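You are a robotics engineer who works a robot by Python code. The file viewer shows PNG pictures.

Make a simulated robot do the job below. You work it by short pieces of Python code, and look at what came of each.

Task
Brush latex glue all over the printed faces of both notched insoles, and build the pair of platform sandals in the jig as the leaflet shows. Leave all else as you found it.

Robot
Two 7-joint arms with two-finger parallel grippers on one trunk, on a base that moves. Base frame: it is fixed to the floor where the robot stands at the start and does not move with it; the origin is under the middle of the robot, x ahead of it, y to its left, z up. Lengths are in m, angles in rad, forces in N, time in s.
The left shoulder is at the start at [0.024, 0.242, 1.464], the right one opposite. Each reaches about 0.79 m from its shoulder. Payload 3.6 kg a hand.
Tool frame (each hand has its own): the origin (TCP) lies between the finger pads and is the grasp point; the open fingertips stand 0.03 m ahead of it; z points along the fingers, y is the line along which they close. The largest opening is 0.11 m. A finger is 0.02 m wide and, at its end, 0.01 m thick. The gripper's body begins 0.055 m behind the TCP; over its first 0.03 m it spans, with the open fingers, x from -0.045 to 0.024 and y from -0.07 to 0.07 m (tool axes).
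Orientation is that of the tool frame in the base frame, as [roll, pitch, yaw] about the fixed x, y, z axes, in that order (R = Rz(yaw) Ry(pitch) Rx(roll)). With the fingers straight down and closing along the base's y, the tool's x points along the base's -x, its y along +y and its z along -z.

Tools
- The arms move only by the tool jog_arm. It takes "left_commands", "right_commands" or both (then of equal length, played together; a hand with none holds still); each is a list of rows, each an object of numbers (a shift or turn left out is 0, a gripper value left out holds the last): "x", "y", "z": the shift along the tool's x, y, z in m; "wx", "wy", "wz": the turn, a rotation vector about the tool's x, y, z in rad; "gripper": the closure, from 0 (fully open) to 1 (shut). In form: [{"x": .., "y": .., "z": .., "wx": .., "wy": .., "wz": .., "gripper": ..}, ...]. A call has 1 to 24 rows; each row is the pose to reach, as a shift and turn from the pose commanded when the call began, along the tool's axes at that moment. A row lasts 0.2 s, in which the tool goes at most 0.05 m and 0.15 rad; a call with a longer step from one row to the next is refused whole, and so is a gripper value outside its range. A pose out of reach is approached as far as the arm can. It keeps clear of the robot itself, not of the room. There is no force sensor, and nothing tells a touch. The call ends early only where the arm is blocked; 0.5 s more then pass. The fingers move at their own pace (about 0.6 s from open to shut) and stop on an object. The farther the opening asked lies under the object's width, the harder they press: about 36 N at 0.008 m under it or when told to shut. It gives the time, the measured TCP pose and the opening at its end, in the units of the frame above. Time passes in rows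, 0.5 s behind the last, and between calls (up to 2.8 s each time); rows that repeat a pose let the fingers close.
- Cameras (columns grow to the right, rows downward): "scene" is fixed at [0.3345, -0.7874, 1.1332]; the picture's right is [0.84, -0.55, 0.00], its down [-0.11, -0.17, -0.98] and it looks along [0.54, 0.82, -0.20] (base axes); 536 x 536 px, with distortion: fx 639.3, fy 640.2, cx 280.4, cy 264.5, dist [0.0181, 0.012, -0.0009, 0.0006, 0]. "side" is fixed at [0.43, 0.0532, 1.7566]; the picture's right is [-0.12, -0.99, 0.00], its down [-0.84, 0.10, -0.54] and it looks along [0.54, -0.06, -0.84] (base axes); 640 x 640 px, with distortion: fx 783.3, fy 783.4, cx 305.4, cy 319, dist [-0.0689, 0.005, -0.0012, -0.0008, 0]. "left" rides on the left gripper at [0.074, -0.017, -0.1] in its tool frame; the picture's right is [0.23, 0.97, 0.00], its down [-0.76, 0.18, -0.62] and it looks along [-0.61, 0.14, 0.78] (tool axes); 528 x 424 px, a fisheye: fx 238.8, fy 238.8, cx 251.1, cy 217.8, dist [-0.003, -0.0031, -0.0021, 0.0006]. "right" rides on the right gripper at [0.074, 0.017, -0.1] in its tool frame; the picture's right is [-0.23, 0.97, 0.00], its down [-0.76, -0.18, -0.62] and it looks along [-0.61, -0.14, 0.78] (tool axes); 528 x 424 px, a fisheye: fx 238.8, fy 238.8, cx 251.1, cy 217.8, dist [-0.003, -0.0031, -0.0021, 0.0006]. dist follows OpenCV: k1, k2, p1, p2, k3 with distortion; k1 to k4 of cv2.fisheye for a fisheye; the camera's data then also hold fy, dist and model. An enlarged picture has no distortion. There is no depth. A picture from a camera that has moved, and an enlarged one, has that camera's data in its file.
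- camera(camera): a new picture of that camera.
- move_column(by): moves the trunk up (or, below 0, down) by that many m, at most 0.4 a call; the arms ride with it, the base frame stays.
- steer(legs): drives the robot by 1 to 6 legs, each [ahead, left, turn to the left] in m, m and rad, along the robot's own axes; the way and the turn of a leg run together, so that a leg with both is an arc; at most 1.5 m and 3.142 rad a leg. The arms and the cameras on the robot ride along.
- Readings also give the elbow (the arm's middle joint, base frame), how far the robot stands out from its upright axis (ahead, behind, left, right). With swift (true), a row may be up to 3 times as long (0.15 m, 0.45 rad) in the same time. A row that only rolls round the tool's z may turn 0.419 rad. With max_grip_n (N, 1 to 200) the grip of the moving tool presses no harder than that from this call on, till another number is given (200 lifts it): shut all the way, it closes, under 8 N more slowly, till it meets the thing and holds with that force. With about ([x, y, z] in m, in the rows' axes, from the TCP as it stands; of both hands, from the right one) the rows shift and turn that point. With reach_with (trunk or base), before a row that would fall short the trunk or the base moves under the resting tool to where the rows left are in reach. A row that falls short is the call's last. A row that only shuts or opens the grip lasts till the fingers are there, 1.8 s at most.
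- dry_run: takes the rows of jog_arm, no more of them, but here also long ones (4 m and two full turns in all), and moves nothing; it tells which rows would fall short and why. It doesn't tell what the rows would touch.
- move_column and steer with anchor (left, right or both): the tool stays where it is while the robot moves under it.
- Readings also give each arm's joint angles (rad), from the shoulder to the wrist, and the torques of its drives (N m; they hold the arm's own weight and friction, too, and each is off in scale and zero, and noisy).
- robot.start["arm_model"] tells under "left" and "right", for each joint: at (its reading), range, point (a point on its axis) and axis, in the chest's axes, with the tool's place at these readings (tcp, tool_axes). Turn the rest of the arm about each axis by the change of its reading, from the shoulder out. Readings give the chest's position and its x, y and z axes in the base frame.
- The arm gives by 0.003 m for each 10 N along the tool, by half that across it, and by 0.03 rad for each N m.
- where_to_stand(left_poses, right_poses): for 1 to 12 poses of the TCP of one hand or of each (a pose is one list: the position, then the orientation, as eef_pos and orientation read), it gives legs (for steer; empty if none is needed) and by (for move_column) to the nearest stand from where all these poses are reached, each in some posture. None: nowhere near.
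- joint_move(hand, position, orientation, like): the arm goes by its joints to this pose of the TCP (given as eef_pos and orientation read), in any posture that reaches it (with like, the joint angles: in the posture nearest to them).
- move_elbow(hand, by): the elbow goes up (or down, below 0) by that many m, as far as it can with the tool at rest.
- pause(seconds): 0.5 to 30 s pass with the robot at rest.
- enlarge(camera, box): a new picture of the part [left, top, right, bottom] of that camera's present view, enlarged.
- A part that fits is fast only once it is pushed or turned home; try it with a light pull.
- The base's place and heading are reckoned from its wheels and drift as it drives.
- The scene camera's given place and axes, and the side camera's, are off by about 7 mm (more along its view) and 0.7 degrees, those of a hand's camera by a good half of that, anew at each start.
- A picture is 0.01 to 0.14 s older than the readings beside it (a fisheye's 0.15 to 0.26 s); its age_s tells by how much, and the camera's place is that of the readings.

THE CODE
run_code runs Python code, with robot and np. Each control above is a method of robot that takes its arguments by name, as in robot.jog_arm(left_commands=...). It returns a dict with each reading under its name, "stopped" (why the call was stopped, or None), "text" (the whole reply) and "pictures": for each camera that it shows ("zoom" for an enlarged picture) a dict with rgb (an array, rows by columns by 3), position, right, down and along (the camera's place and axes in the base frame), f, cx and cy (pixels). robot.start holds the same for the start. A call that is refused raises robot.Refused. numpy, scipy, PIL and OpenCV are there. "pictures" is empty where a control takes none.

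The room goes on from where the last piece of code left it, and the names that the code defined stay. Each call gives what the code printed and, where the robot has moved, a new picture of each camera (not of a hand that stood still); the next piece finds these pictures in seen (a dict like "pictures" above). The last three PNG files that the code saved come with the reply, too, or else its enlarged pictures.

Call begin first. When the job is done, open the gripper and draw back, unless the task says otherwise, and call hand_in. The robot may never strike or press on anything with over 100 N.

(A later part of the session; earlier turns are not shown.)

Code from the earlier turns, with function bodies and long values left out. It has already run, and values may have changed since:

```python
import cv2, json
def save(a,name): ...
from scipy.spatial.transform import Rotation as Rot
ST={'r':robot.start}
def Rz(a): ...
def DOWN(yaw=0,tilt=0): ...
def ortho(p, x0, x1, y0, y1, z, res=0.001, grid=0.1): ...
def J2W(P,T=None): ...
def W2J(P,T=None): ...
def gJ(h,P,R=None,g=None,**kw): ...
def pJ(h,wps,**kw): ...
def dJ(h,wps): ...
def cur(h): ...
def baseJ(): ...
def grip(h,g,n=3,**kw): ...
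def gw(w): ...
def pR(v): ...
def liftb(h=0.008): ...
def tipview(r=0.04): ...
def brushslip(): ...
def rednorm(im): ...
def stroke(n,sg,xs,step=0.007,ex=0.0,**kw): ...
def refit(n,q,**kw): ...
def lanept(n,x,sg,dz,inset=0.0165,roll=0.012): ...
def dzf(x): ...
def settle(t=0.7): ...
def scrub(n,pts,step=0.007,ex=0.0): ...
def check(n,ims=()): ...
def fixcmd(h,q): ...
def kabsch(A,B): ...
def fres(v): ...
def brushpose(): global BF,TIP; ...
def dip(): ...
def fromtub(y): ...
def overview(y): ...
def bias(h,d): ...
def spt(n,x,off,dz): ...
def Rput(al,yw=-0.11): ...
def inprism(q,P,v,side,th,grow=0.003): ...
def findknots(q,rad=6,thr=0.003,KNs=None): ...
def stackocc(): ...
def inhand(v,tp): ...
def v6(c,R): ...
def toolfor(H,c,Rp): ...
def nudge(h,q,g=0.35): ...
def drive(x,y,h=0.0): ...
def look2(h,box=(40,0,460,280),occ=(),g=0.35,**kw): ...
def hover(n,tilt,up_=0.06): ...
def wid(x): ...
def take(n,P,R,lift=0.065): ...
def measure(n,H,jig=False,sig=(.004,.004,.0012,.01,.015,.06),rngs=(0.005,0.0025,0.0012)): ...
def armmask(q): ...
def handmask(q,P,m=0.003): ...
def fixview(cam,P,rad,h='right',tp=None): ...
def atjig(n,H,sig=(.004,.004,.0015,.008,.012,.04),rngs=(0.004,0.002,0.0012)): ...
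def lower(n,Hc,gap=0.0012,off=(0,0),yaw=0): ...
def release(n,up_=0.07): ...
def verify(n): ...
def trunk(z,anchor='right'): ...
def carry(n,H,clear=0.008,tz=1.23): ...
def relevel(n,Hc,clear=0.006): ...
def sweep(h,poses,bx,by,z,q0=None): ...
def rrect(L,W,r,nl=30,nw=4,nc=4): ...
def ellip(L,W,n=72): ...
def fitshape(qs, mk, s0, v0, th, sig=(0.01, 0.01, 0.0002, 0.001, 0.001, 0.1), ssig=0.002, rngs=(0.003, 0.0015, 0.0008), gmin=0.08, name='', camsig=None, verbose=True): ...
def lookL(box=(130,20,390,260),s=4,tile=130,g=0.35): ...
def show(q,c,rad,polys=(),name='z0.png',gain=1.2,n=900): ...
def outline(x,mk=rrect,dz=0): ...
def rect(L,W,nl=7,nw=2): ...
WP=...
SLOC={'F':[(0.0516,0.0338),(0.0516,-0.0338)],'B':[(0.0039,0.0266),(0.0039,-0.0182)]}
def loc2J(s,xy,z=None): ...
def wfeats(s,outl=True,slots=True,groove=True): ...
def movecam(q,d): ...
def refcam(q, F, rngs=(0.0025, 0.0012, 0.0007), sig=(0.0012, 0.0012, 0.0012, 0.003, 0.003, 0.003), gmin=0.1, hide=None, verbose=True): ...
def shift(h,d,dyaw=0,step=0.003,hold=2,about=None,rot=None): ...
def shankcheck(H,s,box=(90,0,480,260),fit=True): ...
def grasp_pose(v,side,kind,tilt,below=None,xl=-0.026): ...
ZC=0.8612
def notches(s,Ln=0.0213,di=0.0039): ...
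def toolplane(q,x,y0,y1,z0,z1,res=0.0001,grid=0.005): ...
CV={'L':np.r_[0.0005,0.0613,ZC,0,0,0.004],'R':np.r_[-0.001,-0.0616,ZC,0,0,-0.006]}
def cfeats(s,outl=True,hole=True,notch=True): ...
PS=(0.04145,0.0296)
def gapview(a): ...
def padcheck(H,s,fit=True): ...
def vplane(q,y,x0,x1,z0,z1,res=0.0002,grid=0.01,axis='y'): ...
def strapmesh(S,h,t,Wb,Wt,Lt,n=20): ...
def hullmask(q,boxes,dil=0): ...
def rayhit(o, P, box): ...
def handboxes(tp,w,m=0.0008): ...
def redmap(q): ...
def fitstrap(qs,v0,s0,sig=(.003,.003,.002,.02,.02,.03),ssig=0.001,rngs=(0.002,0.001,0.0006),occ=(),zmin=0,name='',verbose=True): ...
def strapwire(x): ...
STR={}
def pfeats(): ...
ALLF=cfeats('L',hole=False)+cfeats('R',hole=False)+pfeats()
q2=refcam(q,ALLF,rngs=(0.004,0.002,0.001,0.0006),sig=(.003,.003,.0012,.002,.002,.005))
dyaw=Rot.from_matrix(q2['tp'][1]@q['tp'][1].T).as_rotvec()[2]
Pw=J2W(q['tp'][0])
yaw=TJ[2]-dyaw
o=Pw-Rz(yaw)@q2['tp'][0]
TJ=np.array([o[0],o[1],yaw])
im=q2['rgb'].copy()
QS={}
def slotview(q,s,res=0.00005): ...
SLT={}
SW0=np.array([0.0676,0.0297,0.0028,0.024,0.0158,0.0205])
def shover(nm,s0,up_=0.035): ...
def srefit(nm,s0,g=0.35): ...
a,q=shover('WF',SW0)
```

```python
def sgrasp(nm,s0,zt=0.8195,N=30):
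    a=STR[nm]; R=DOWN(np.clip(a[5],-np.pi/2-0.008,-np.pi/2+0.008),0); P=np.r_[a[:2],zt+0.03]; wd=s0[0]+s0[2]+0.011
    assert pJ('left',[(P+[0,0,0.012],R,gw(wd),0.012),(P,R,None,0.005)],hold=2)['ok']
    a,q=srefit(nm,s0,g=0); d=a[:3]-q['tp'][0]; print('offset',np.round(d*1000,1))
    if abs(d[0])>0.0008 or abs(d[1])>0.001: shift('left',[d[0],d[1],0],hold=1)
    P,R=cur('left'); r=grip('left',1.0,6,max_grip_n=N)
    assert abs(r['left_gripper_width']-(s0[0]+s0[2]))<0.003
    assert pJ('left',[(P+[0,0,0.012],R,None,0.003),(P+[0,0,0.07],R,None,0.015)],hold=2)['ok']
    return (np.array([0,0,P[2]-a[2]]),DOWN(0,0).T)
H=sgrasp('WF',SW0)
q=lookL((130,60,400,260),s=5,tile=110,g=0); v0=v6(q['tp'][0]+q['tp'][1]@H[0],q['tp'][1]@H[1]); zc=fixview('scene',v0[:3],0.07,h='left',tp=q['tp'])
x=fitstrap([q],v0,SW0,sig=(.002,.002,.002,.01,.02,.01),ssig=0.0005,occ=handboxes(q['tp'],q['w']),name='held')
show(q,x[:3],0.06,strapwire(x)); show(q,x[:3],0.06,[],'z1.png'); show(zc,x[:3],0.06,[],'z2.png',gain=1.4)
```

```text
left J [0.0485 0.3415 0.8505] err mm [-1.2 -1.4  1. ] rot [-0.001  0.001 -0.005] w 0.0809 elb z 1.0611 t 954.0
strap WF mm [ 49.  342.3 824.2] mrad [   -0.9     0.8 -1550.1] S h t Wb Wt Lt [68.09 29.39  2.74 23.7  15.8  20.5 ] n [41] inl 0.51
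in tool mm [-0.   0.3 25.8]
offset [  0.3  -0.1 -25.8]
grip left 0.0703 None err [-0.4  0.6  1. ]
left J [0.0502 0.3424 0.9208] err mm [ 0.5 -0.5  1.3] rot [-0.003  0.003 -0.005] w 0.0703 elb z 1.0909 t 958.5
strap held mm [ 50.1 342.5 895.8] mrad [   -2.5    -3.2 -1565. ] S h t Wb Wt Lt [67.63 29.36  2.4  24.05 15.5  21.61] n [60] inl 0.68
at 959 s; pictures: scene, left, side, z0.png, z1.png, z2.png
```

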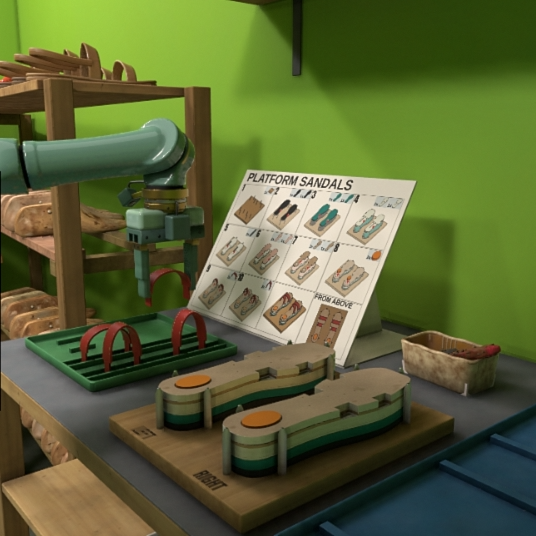

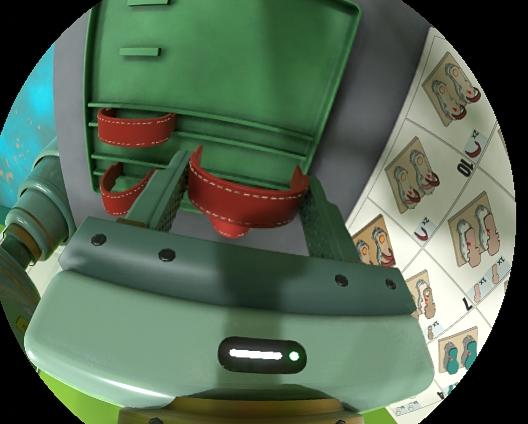

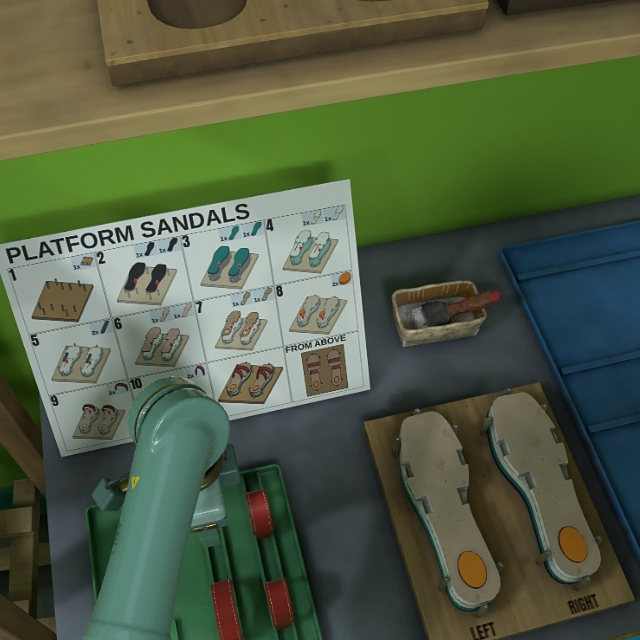

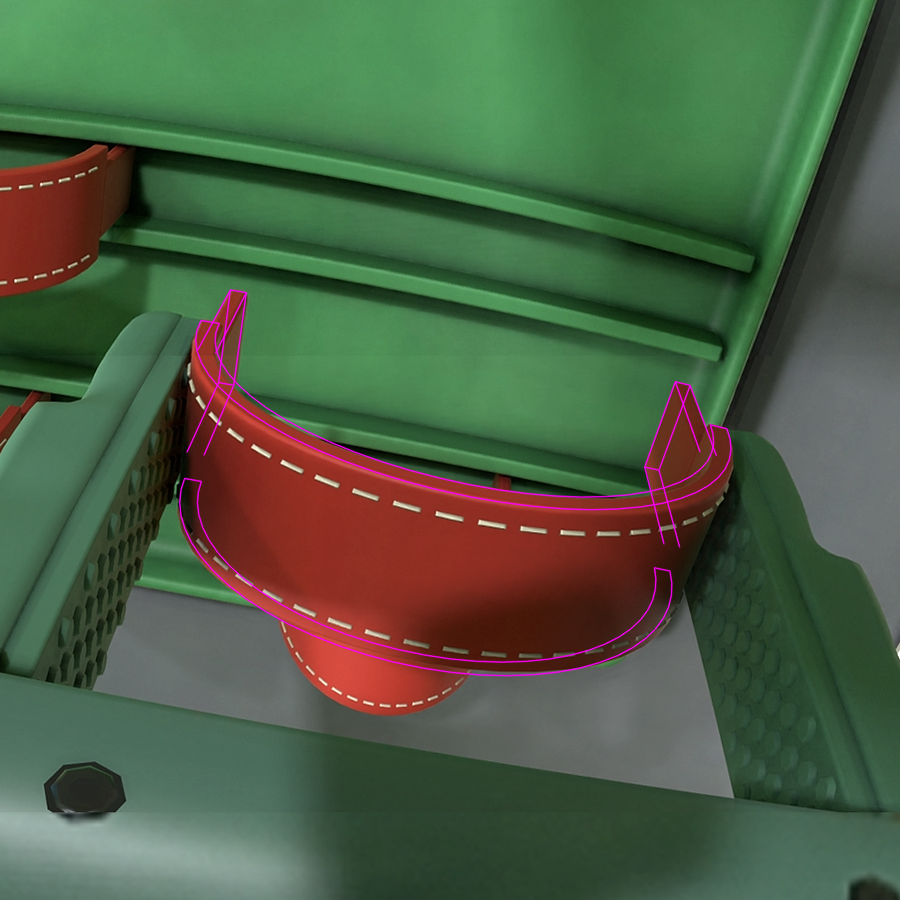

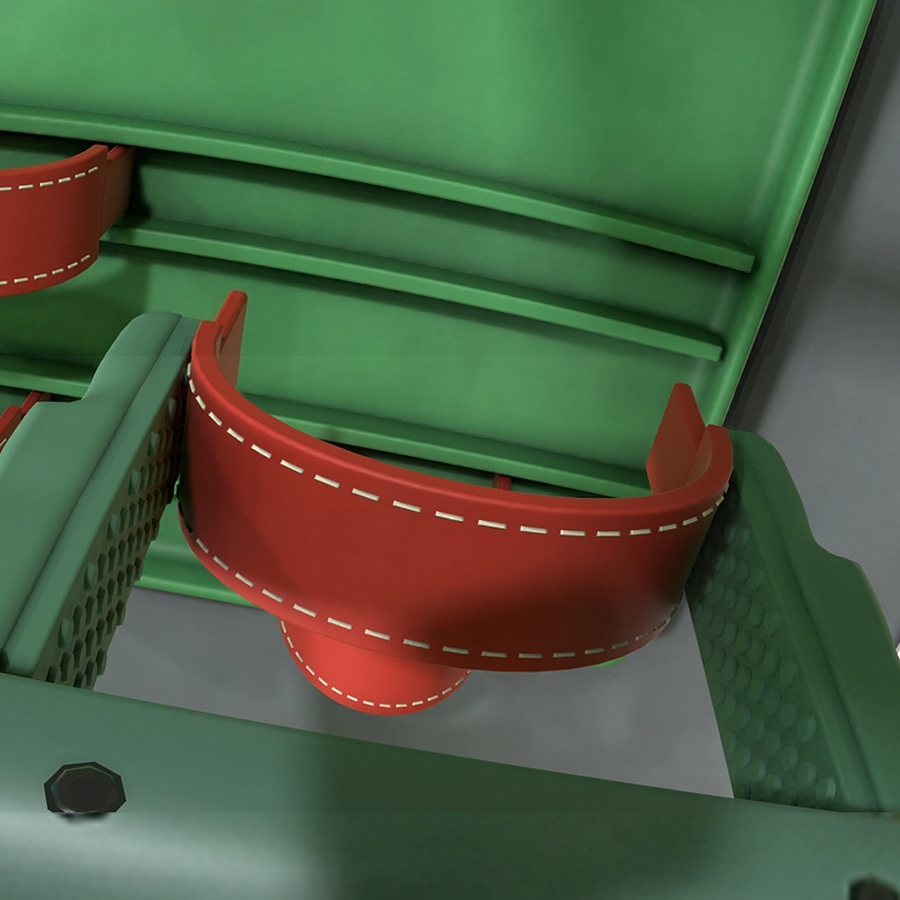

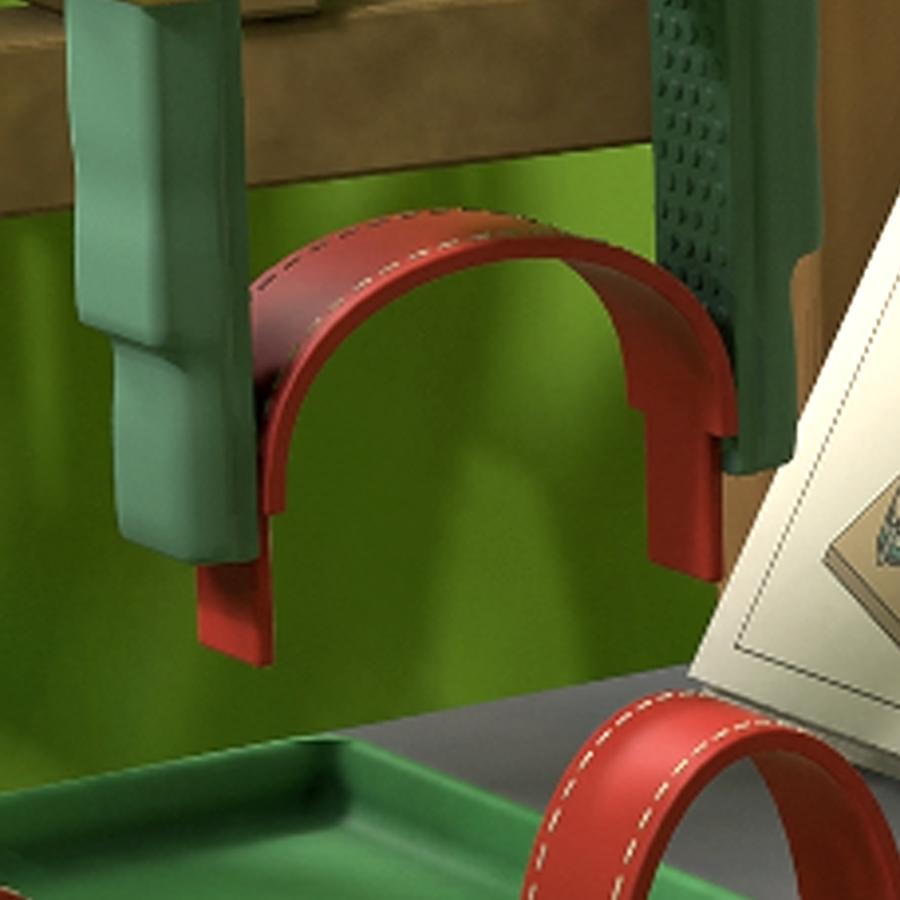

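```python
HS=inhand(x[:6],q['tp']); SW=x[6:].copy(); print(HS)
def scarry(H,key,s,clear=0.004):
    p,R=cur('left'); T=SLT[key]; P1,R1=toolfor(H,np.r_[T[:2],ZC+clear+s[5]],Rz(T[5])); zt=0.975
    w=[((p[0],p[1],zt),R,None,0.02),((0.02,0.2,zt),DOWN(-0.7,0),None,0.035),((P1[0],P1[1],zt),R1,None,0.03),(P1+[0,0,0.012],R1,None,0.02),(P1,R1,None,0.006)]
    t=dJ('left',w+[(P1-[0,0,0.022],R1)]); assert 'every' in t,t
    r=pJ('left',w,hold=2); assert r['ok']; print(r['left_joint angles'])
def coverboxes(s):
    c=CV[s][:3]; R=Rz(CV[s][5]); f=1 if s=='L' else -1; B=[]
    for x0,x1,y0,y1 in((0.0622,0.09,-0.036,0.036),(0.041,0.0622,-0.0302,0.0302),(0.0145,0.041,-0.036,0.038),(-0.0067,0.0145,-0.0146,0.023),(-0.05,-0.0067,-0.022,0.029)):
        B.append((c+R@[(x0+x1)/2,(y0+y1)/2*f,-0.02],R,np.array([(x1-x0)/2+0.0003,(y1-y0)/2+0.0003,0.0203])))
    return B
def tabs(x):
    c,R=pR(x); return np.array([c+R@[0,sg*x[6]/2,-x[11]] for sg in(1,-1)])
def scheck(H,key,s,fit=True,ssig=0.00002,sig=(.001,.0005,.001,.004,.015,.006),pics=True,rngs=(0.0015,0.0008,0.0005)):
    sd=key[0]; q=lookL((110,0,410,240),s=4,tile=120,g=0); v0=v6(q['tp'][0]+q['tp'][1]@H[0],q['tp'][1]@H[1]); x=np.r_[v0,s]; c,R=pR(x)
    hide=[c+b@R.T for b in strapmesh(*s,n=6)[0]]
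    for o in PLACED.values(): c_,R_=pR(o); hide+=[c_+b@R_.T for b in strapmesh(*o[6:],n=6)[0]]
    q=refcam(q,cfeats('L',hole=False)+cfeats('R',hole=False)+pfeats()+cfeats(sd,outl=False,hole=False)*2,hide=hide,sig=(.0012,.0012,.0012,.002,.002,.003),rngs=(0.002,0.001,0.0006))
    v0=v6(q['tp'][0]+q['tp'][1]@H[0],q['tp'][1]@H[1]); x=np.r_[v0,s]
    zc=fixview('scene',v0[:3]-[0,0,0.005],0.065,h='left',tp=q['tp']); zc.pop('tp')
    zc=refcam(dict(zc,tp=(v0[:3],np.eye(3)),w=0.0,caps=[],nohand=1),[f for f in cfeats(sd,hole=False)],rngs=(0.001,0.0006),sig=(.0004,.0004,.0004,.0001,.0001,.0001),verbose=False) if False else zc
    occ=handboxes(q['tp'],q['w'])+coverboxes('L')+coverboxes('R')
    if fit: x=fitstrap([q,zc],v0,s,sig=sig,ssig=ssig,occ=occ,zmin=0.8508,name=key,rngs=rngs)
    T=SLT[key]; tb=tabs(x); tg=tabs(np.r_[T,s[0],0,0,0,0,0])
    print(' tabs off slots mm',np.round((tb-tg)*1000,2).tolist(),'rpy mrad',np.round((x[3:6]-T[3:6])*1000,1),'tips over cover',round((q['tp'][0][2]-0.03-ZC)*1000,1))
    if pics:
        sl=[outline(np.r_[p,0,0,T[5],0.017,0.00405,0.0001]) for p in tg]
        show(q,x[:3]-[0,0,0.015],0.047,strapwire(x)[2:]+sl,gain=1.3,n=1000); show(zc,x[:3]-[0,0,0.005],0.045,strapwire(x)+sl,'z1.png',gain=1.4,n=900)
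    return x,q
PLACED={}
scarry(HS,'LF',SW); x,q=scheck(HS,'LF',SW,ssig=0.0005)
```

```text
(array([ 0.0003, -0.0001,  0.024 ]), array([[-1.    ,  0.004 ,  0.0004],
       [ 0.004 ,  1.    , -0.0053],
       [-0.0004, -0.0053, -1.    ]]))
left J [0.0521 0.0602 0.909 ] err mm [-0.6 -1.4 -1.8] rot [-0.    -0.002 -0.003] w 0.0703 elb z 1.1069 t 963.8
[1.257, 0.293, -1.309, 1.335, 1.775, -1.937, 1.604]
refcam [ 0.4 -0.9  1.7  4.3  0.4 -0. ] n 359 inl 0.84 sd [0.05 0.04 0.06 0.53 0.66 0.34]
strap LF mm [ 52.9  60.1 888.1] mrad [ 1.4 -1.1 -3.8] S h t Wb Wt Lt [67.96 28.28  2.43 23.51 14.92 23.2 ] n [62, 72] inl 0.74
 tabs off slots mm [[0.68, -1.13, 14.58], [0.41, -1.46, 14.49]] rpy mrad [ 1.4 -1.1 -3.9] tips over cover 20.4
at 964 s; pictures: scene, left, side, z0.png, z1.png
```

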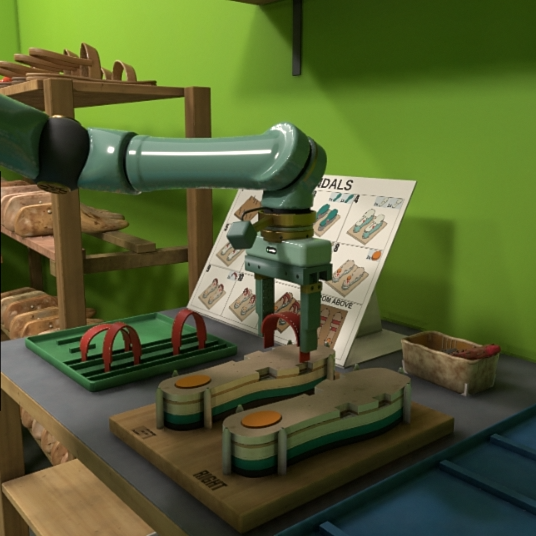

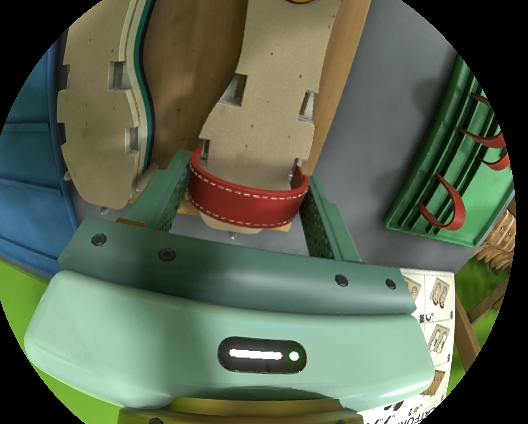

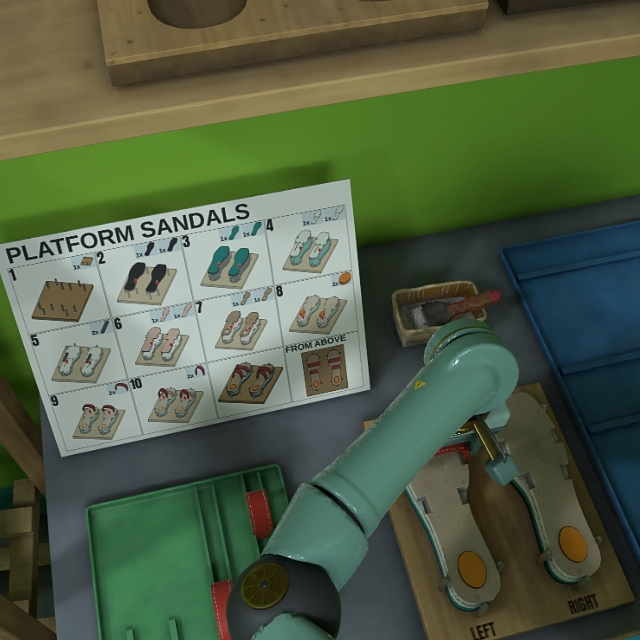

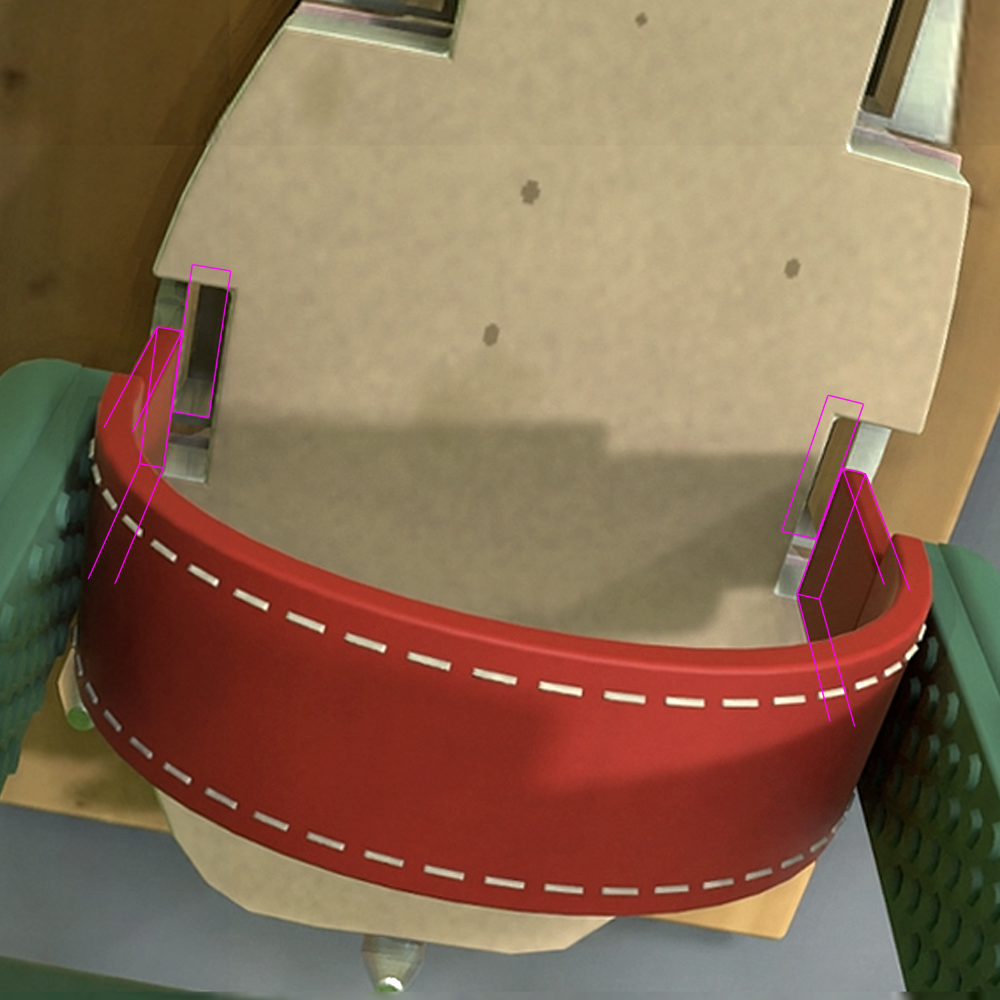

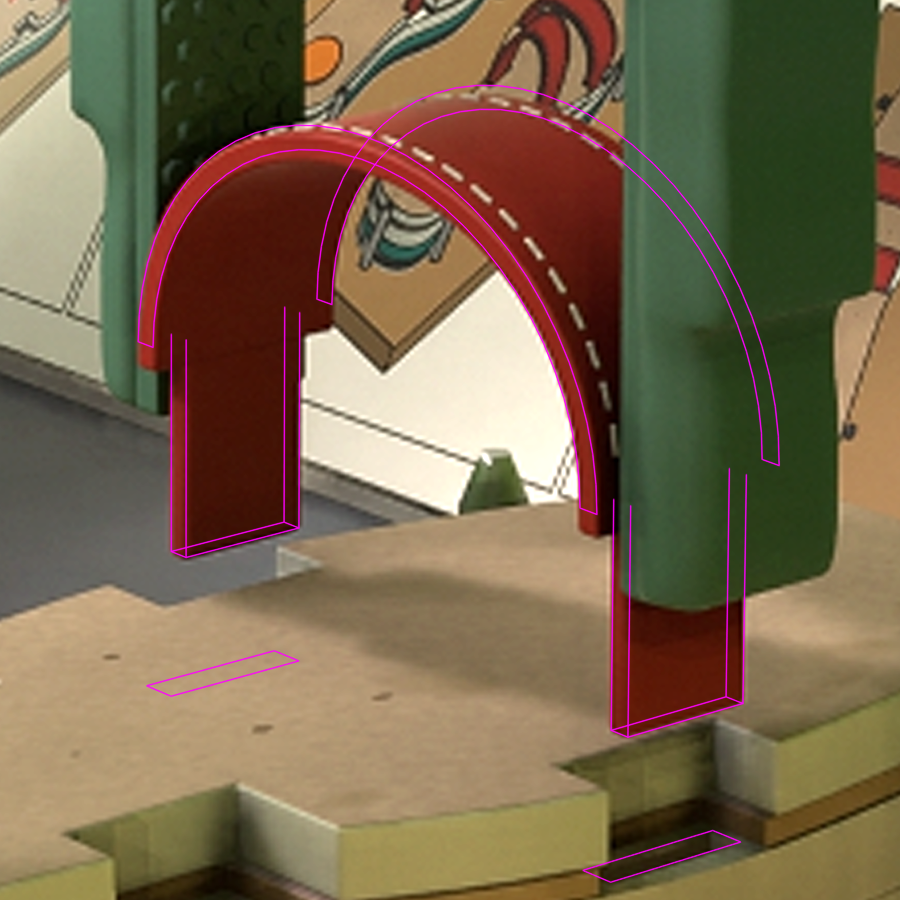

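```python
SW=x[6:].copy(); HS=inhand(x[:6],q['tp'])
def scorrect(x,key,ztab,gain=1.0,step=0.003):
    T=SLT[key]; tb=tabs(x).mean(0); rot=np.r_[-x[3],-x[4],T[5]-x[5]]*gain; rot[abs(rot)<0.002]=0
    d=np.r_[(T[:2]-tb[:2])*gain,0.8504+ztab-tb[2]]; print('move mm',np.round(d*1000,2),'rot',np.round(rot*1000,1))
    p,R=cur('left'); Rd=Rot.from_rotvec(rot).as_matrix(); P=tb+Rd@(p-tb)+d
    return pJ('left',[(P-[0,0,d[2]*0.7],Rd@R,None,step),(P,Rd@R,None,step)],hold=2)
scorrect(x,'LF',0.002); x,q=scheck(HS,'LF',SW,fit=False)
```

```text
move mm [ -0.54   1.3  -12.53] rot [0.  0.  3.9]
left J [0.0511 0.0638 0.898 ] err mm [-1.   0.8 -0.2] rot [ 0.002 -0.002 -0.007] w 0.0703 elb z 1.0971 t 965.9
refcam [ 0.4 -1.2  0.9  3.2  3.  -1.1] n 271 inl 0.77 sd [0.05 0.04 0.08 0.61 0.81 0.37]
 tabs off slots mm [[-0.45, 0.71, 2.2], [-0.8, 0.71, 2.16]] rpy mrad [ 0.6  0.7 -5.1] tips over cover 8.0
at 967 s; pictures: scene, left, side, z0.png, z1.png
```

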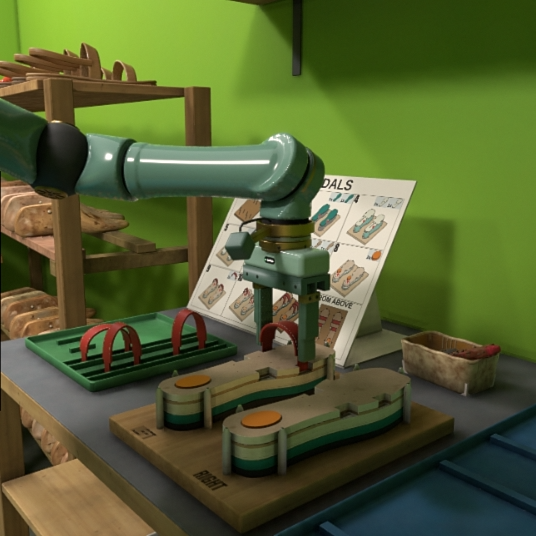

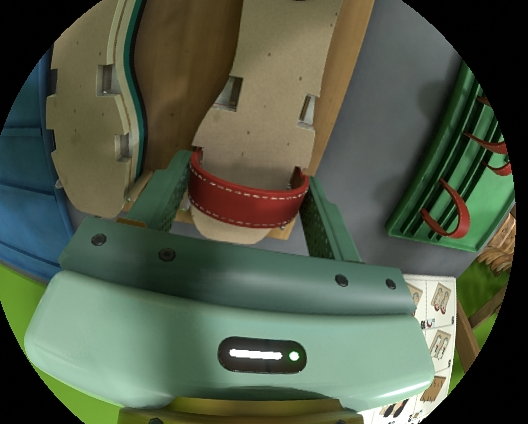

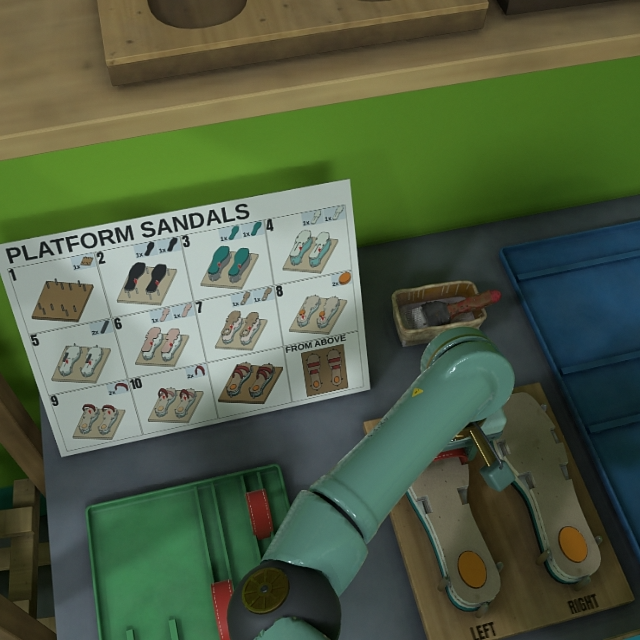

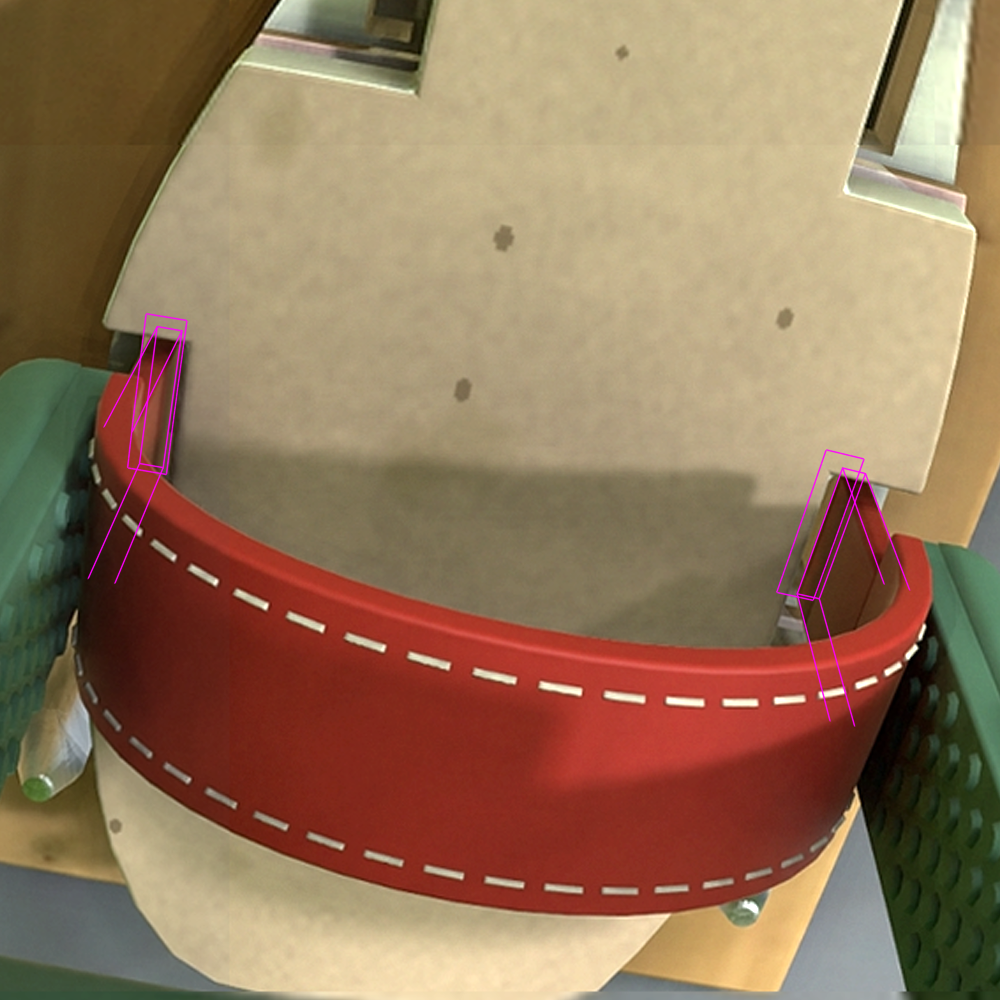

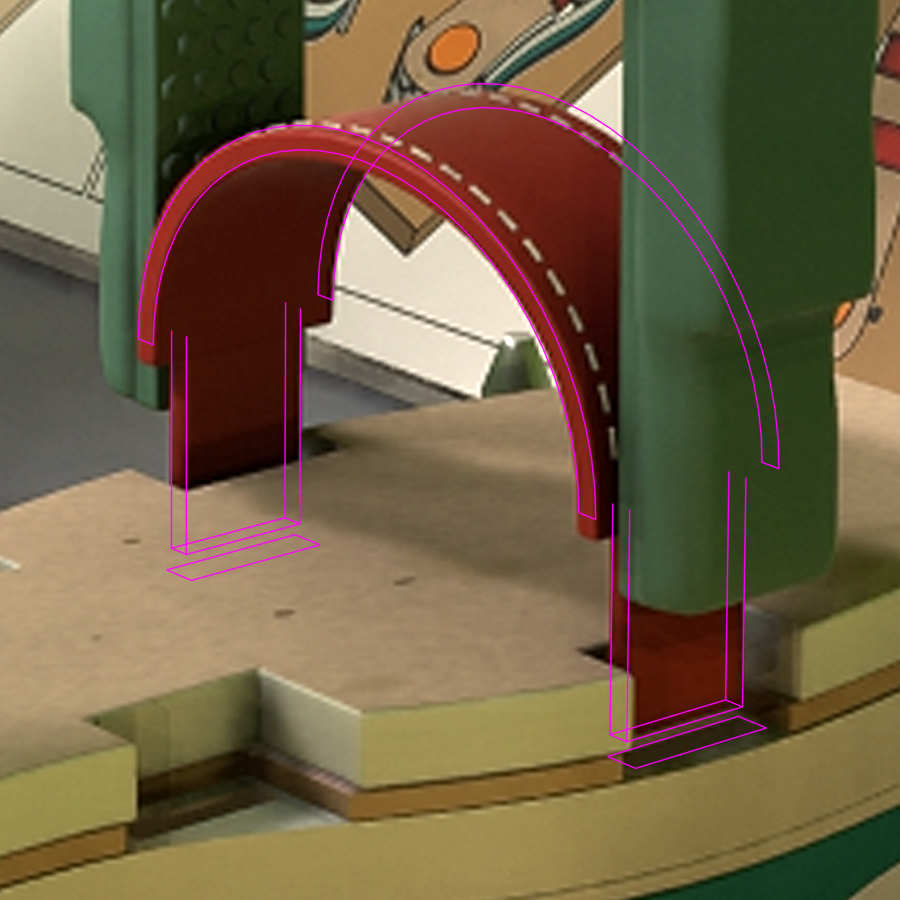

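```python
def sservo(x,H,key,s,ztab=0.0013,tol=(0.00045,0.00033),n=6):
    T=SLT[key]
    for i in range(n):
        e=tabs(x)-tabs(np.r_[T,s[0],0,0,0,0,0]); 
        if abs(e[:,0]).max()<tol[0] and abs(e[:,1].mean())<tol[1] and e[:,2].mean()<ztab+0.0009 and i>0: break
        scorrect(x,key,min(ztab,max(e[:,2].mean(),0.0008)),gain=0.7); x,q=scheck(H,key,s,fit=False)
    return x
x=sservo(x,HS,'LF',SW)
```

```text
move mm [ 0.44 -0.5  -0.88] rot [0.  0.  3.5]
left J [0.052  0.0622 0.897 ] err mm [-0.5 -0.2 -0.3] rot [ 0.002 -0.    -0.   ] w 0.0703 elb z 1.1 t 967.4
refcam [ 0.5 -0.6  1.3  3.5  1.5 -1. ] n 273 inl 0.78 sd [0.05 0.04 0.08 0.59 0.8  0.37]
 tabs off slots mm [[-0.73, -0.23, 1.52], [-0.5, -0.23, 1.43]] rpy mrad [1.4 1.3 3.3] tips over cover 7.3
move mm [ 0.43  0.16 -0.17] rot [ 0.   0.  -2.3]
left J [0.0522 0.0633 0.8973] err mm [-0.8  0.7  0.1] rot [ 0.002 -0.     0.002] w 0.0703 elb z 1.0992 t 968.9
refcam [ 0.7 -0.8  1.   2.8  2.3 -0.9] n 257 inl 0.77 sd [0.05 0.04 0.07 0.59 0.82 0.36]
 tabs off slots mm [[0.29, 0.45, 0.93], [0.56, 0.45, 0.89]] rpy mrad [0.6 1.  4. ] tips over cover 6.8
move mm [-0.29 -0.31  0.  ] rot [ 0.   0.  -2.8]
left J [0.0518 0.0618 0.8966] err mm [-0.9 -0.5 -0.6] rot [ 0.002 -0.    -0.006] w 0.0703 elb z 1.0997 t 970.4
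refcam [ 0.7 -0.8  0.9  3.   2.1 -1.2] n 258 inl 0.77 sd [0.05 0.04 0.07 0.6  0.81 0.37]
 tabs off slots mm [[0.34, -0.5, 0.43], [0.01, -0.5, 0.35]] rpy mrad [ 1.1  1.5 -4.9] tips over cover 6.2
move mm [-0.12  0.35  0.41] rot [0.  0.  3.4]
left J [0.0514 0.0623 0.8971] err mm [-1.1 -0.3 -0.5] rot [ 0.002 -0.     0.001] w 0.0703 elb z 1.098 t 971.9
refcam [ 0.5 -0.6  1.1  3.1  1.8 -1.3] n 257 inl 0.79 sd [0.05 0.04 0.07 0.59 0.79 0.36]
 tabs off slots mm [[-0.32, -0.02, 0.93], [-0.05, -0.02, 0.84]] rpy mrad [1.4 1.5 4. ] tips over cover 6.7
at 973 s; pictures: scene, side, z0.png, z1.png
```

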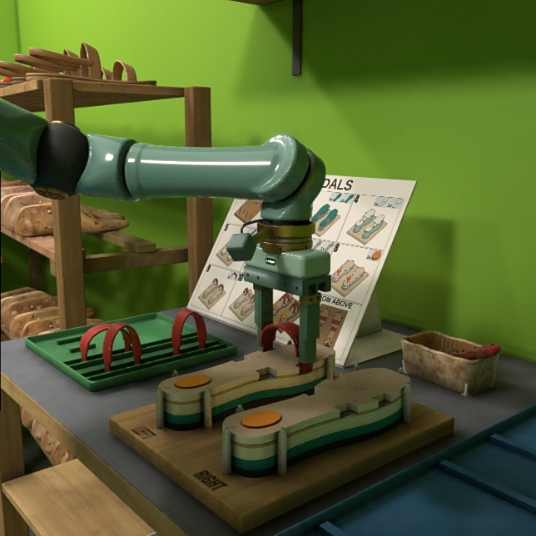

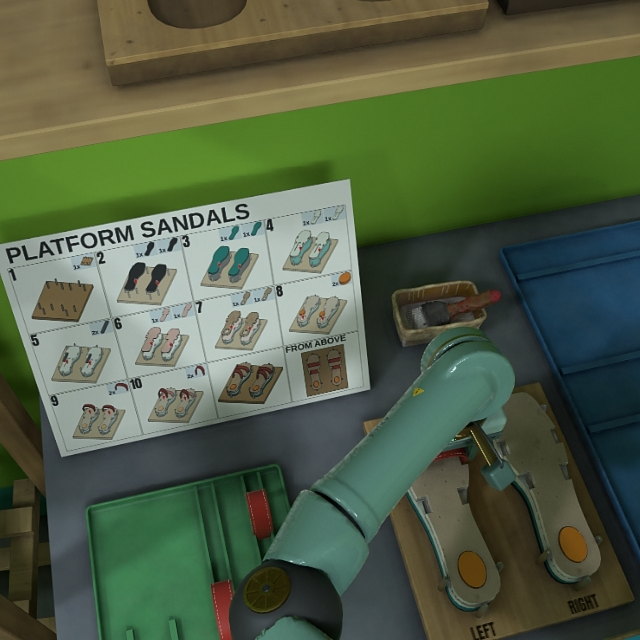

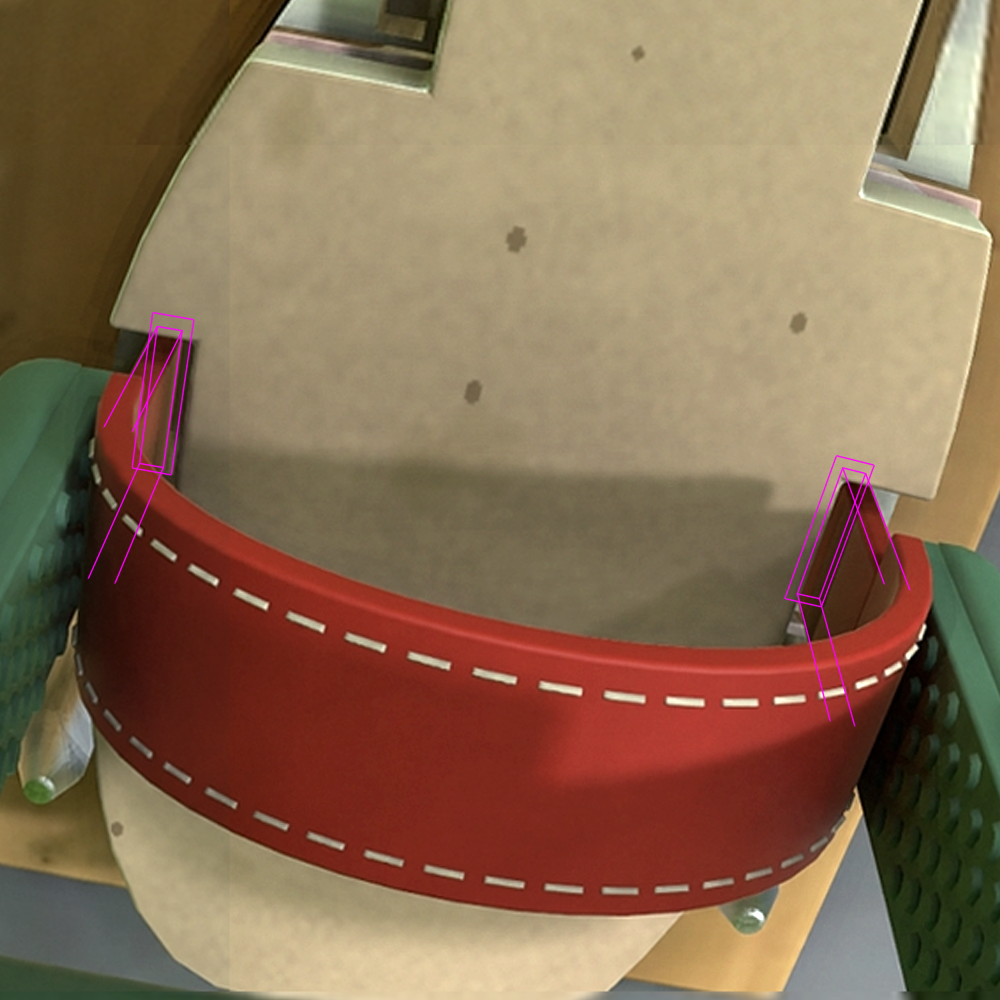

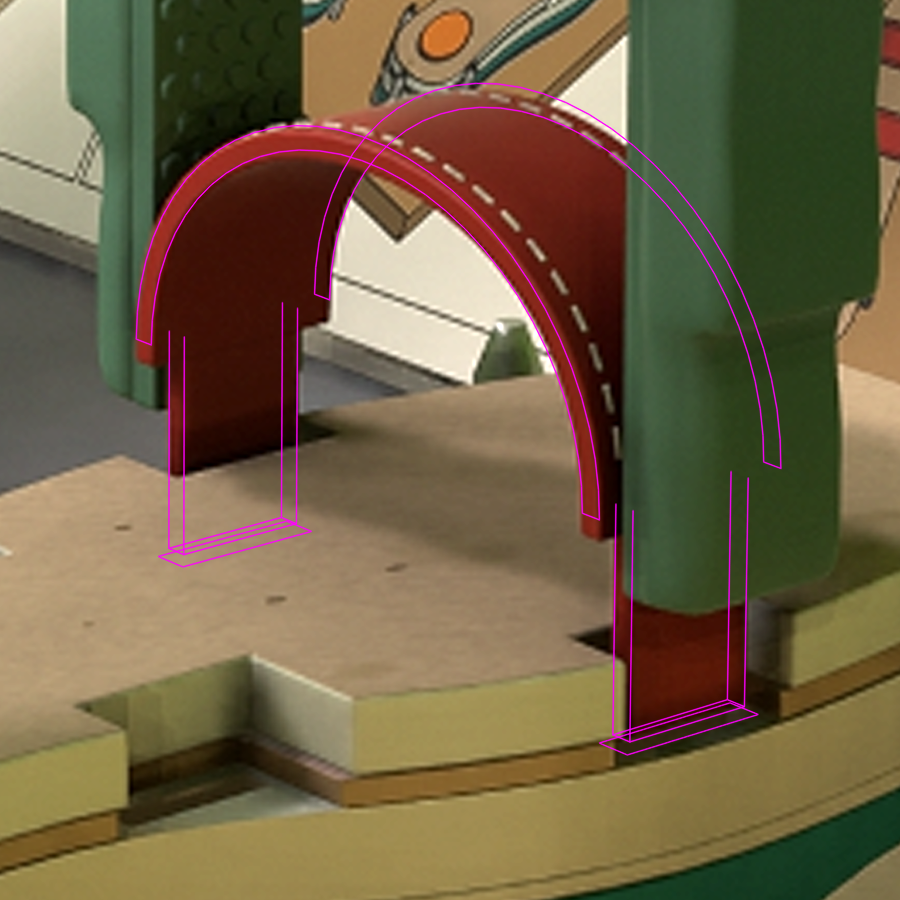

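```python
t0=np.array(ST['r']['left_joint torques'])
r=shift('left',[0,0,-0.003],step=0.001); print(np.round(np.array(r['left_joint torques'])-t0,2)); x,q=scheck(HS,'LF',SW,fit=False)
if tabs(x)[:,2].max()<0.8504-0.0012:
    r=shift('left',[0,0,-(q['tp'][0][2]-0.03-ZC-0.001)],step=0.001); print(np.round(np.array(r['left_joint torques'])-t0,2)); x,q=scheck(HS,'LF',SW,fit=True)
```

```text
left J [0.0525 0.0629 0.8942] err mm [-0.   0.3 -0.4] rot [ 0.002 -0.     0.001] w 0.0703 elb z 1.0984 t 973.6
[-0.29 -0.14 -0.03  0.24  0.    0.    0.  ]
refcam [ 0.4 -0.5  0.8  3.7  2.3 -1.4] n 245 inl 0.8 sd [0.05 0.04 0.08 0.61 0.83 0.37]
 tabs off slots mm [[0.15, 0.21, -1.6], [0.41, 0.21, -1.65]] rpy mrad [0.7 2.  3.8] tips over cover 4.2
left J [0.052  0.0629 0.891 ] err mm [-0.5  0.3 -0.4] rot [ 0.002 -0.     0.001] w 0.0703 elb z 1.0962 t 975.5
[-0.21 -0.25 -0.36 -0.04 -0.05  0.05  0.05]
refcam [ 0.8 -1.5  1.6  4.9  3.7 -1. ] n 243 inl 0.76 sd [0.05 0.04 0.08 0.62 0.87 0.39]
strap LF mm [ 52.7  61.2 870.1] mrad [ 4.8 -5.4  3.3] S h t Wb Wt Lt [67.96 28.28  2.43 23.51 14.92 23.2 ] n [49, 40] inl 0.63
 tabs off slots mm [[0.36, -0.12, -3.31], [0.58, -0.12, -3.64]] rpy mrad [ 4.8 -5.4  3.2] tips over cover 1.9
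at 976 s; pictures: scene, left, side, z0.png, z1.png
```

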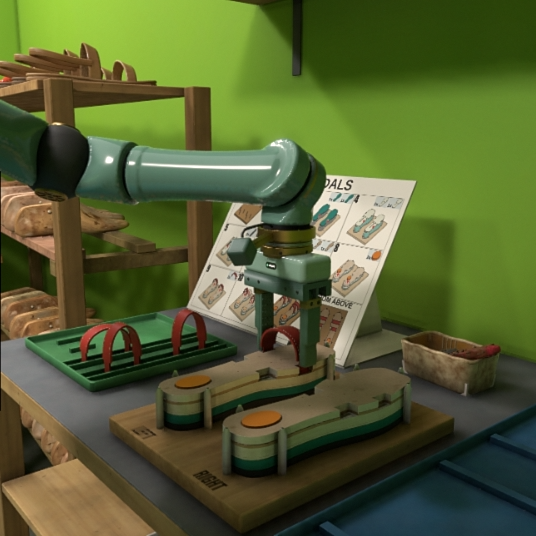

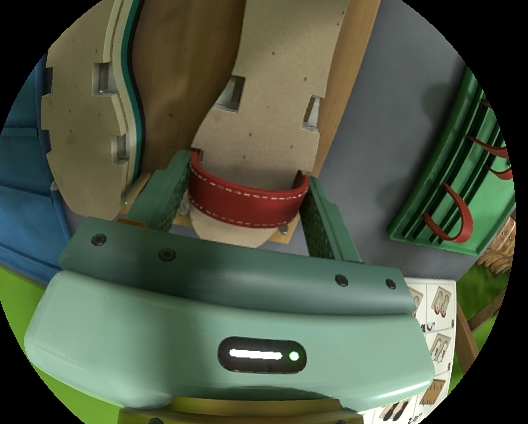

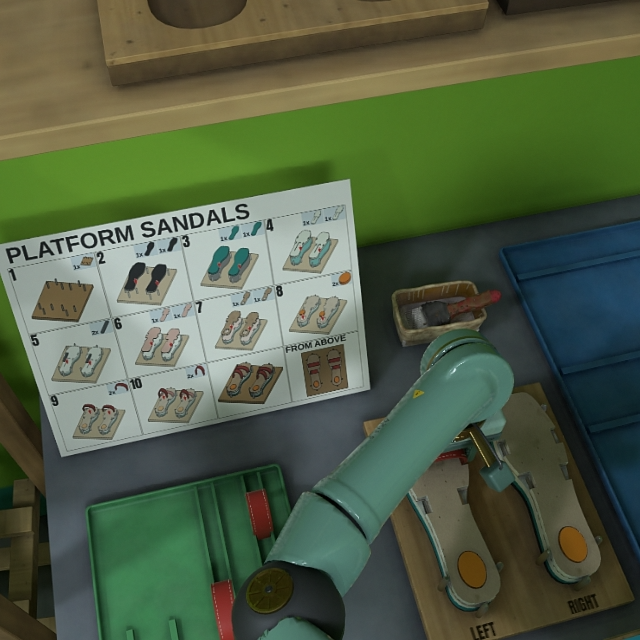

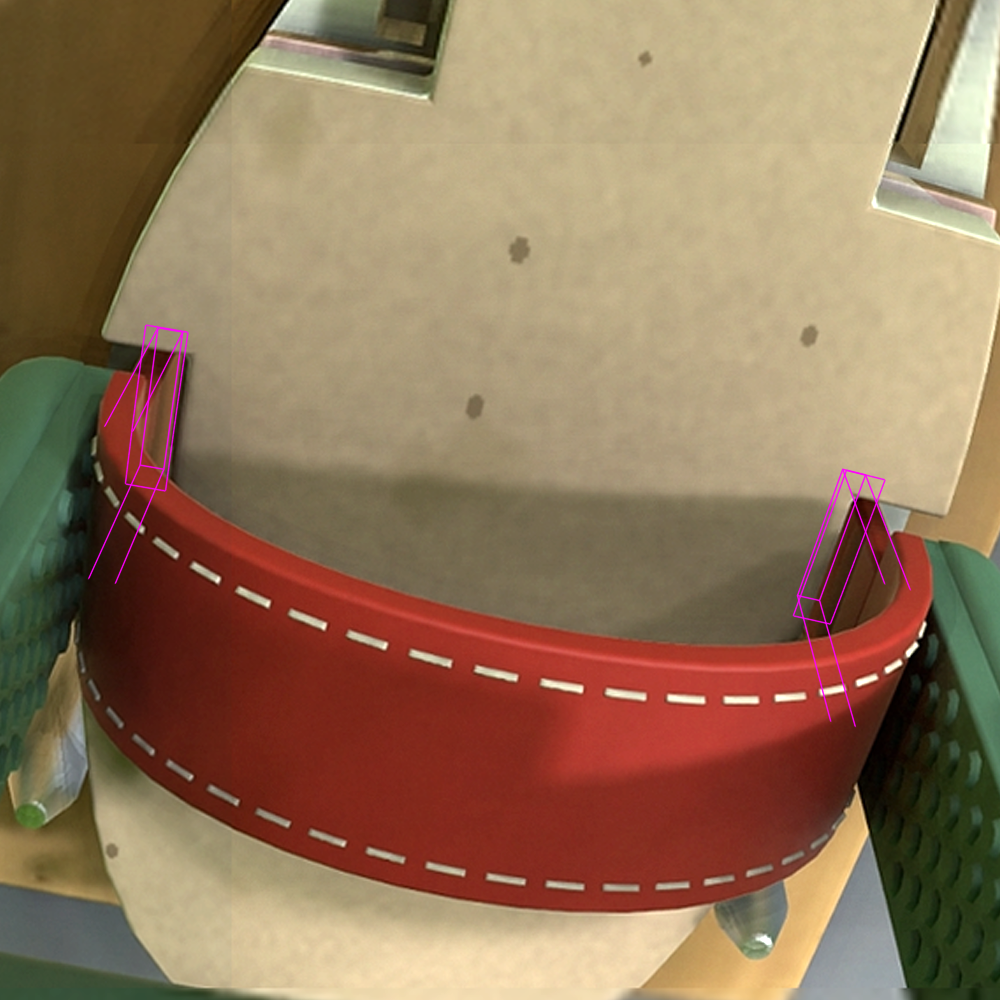

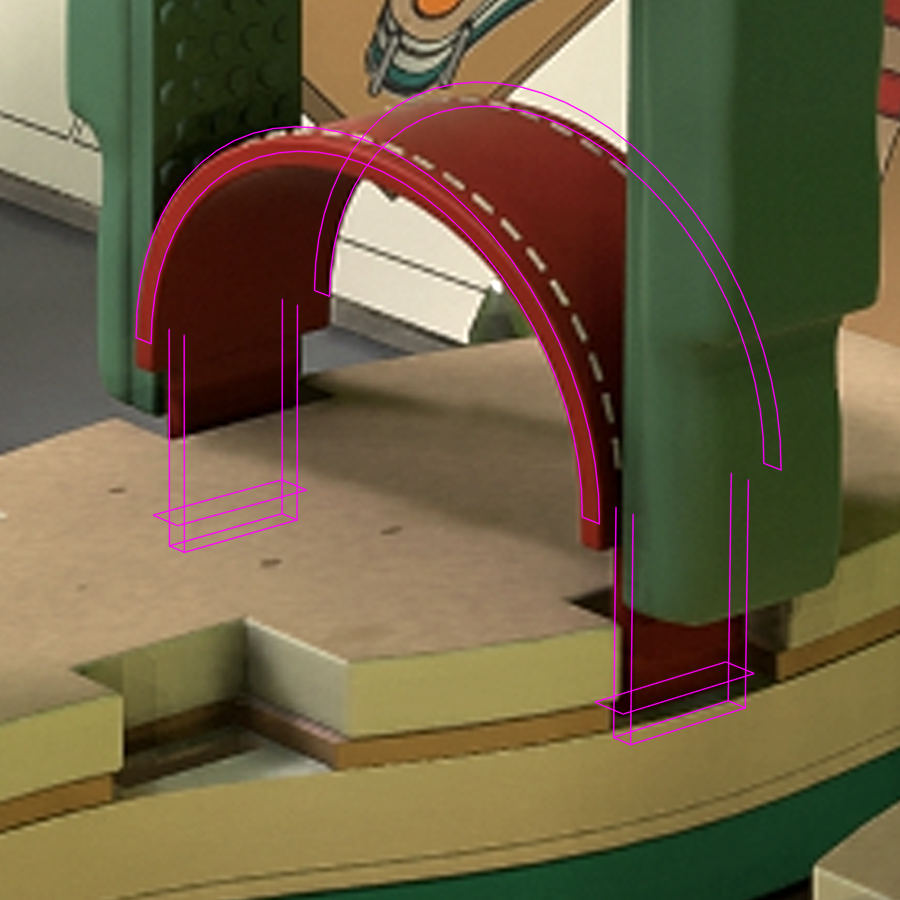

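```python
def srelease(s):
    grip('left',gw(s[0]+s[2]+0.007),3); p,R=cur('left')
    pJ('left',[(p+[0,0,0.015],R,None,0.005),(p+[0,0,0.055],R,gw(s[0]+s[2]+0.02),0.02)])
def sseat(key,s,z0,name='z1.png'):
    sd=key[0]; T=SLT[key]; v0=np.r_[T[:2],z0,0,0,T[5]]; q=lookL((110,0,410,240),s=4,tile=120,g=0); c,R=pR(v0); hide=[c+b@R.T for b in strapmesh(*s,n=6)[0]]
    for o in PLACED.values(): c_,R_=pR(o); hide+=[c_+b@R_.T for b in strapmesh(*o[6:],n=6)[0]]
    q=refcam(q,cfeats('L',hole=False)+cfeats('R',hole=False)+pfeats(),hide=hide,sig=(.0012,.0012,.0012,.002,.002,.003),rngs=(0.002,0.001,0.0006))
    zc=fixview('scene',v0[:3],0.065,h='left',tp=q['tp']); zc.pop('tp')
    x=fitstrap([q,zc],v0,s,sig=(.001,.001,.003,.03,.08,.02),ssig=0.00002,occ=handboxes(q['tp'],q['w'])+coverboxes('L')+coverboxes('R'),zmin=0.8508,name=key,rngs=(0.004,0.002,0.001,0.0006))
    print(' tab depth mm',np.round((0.8504-tabs(x)[:,2])*1000,1))
    show(q,x[:3],0.055,strapwire(x)[:2],gain=1.3,n=800); show(zc,x[:3],0.048,[],name,gain=1.4,n=900); return x
srelease(SW); x=sseat('LF',SW,0.8504-0.008+SW[5])
```

```text
grip left 0.0773 None err [ 0.2 -0.3 -1.3]
left J [0.0522 0.0617 0.9464] err mm [-0.4 -0.9  0. ] rot [ 0.002 -0.     0.001] w 0.0902 elb z 1.1241 t 978.5
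refcam [ 0.6 -1.5  0.7  4.5  2.8 -2.7] n 281 inl 0.83 sd [0.11 0.08 0.09 0.75 0.85 0.37]
strap LF mm [ 53.1  61.8 863.6] mrad [60.  -4.1 14.3] S h t Wb Wt Lt [67.96 28.28  2.43 23.52 14.92 23.2 ] n [53, 60] inl 0.73
 tab depth mm [ 8. 12.]
at 979 s; pictures: scene, left, side, z0.png, z1.png
```

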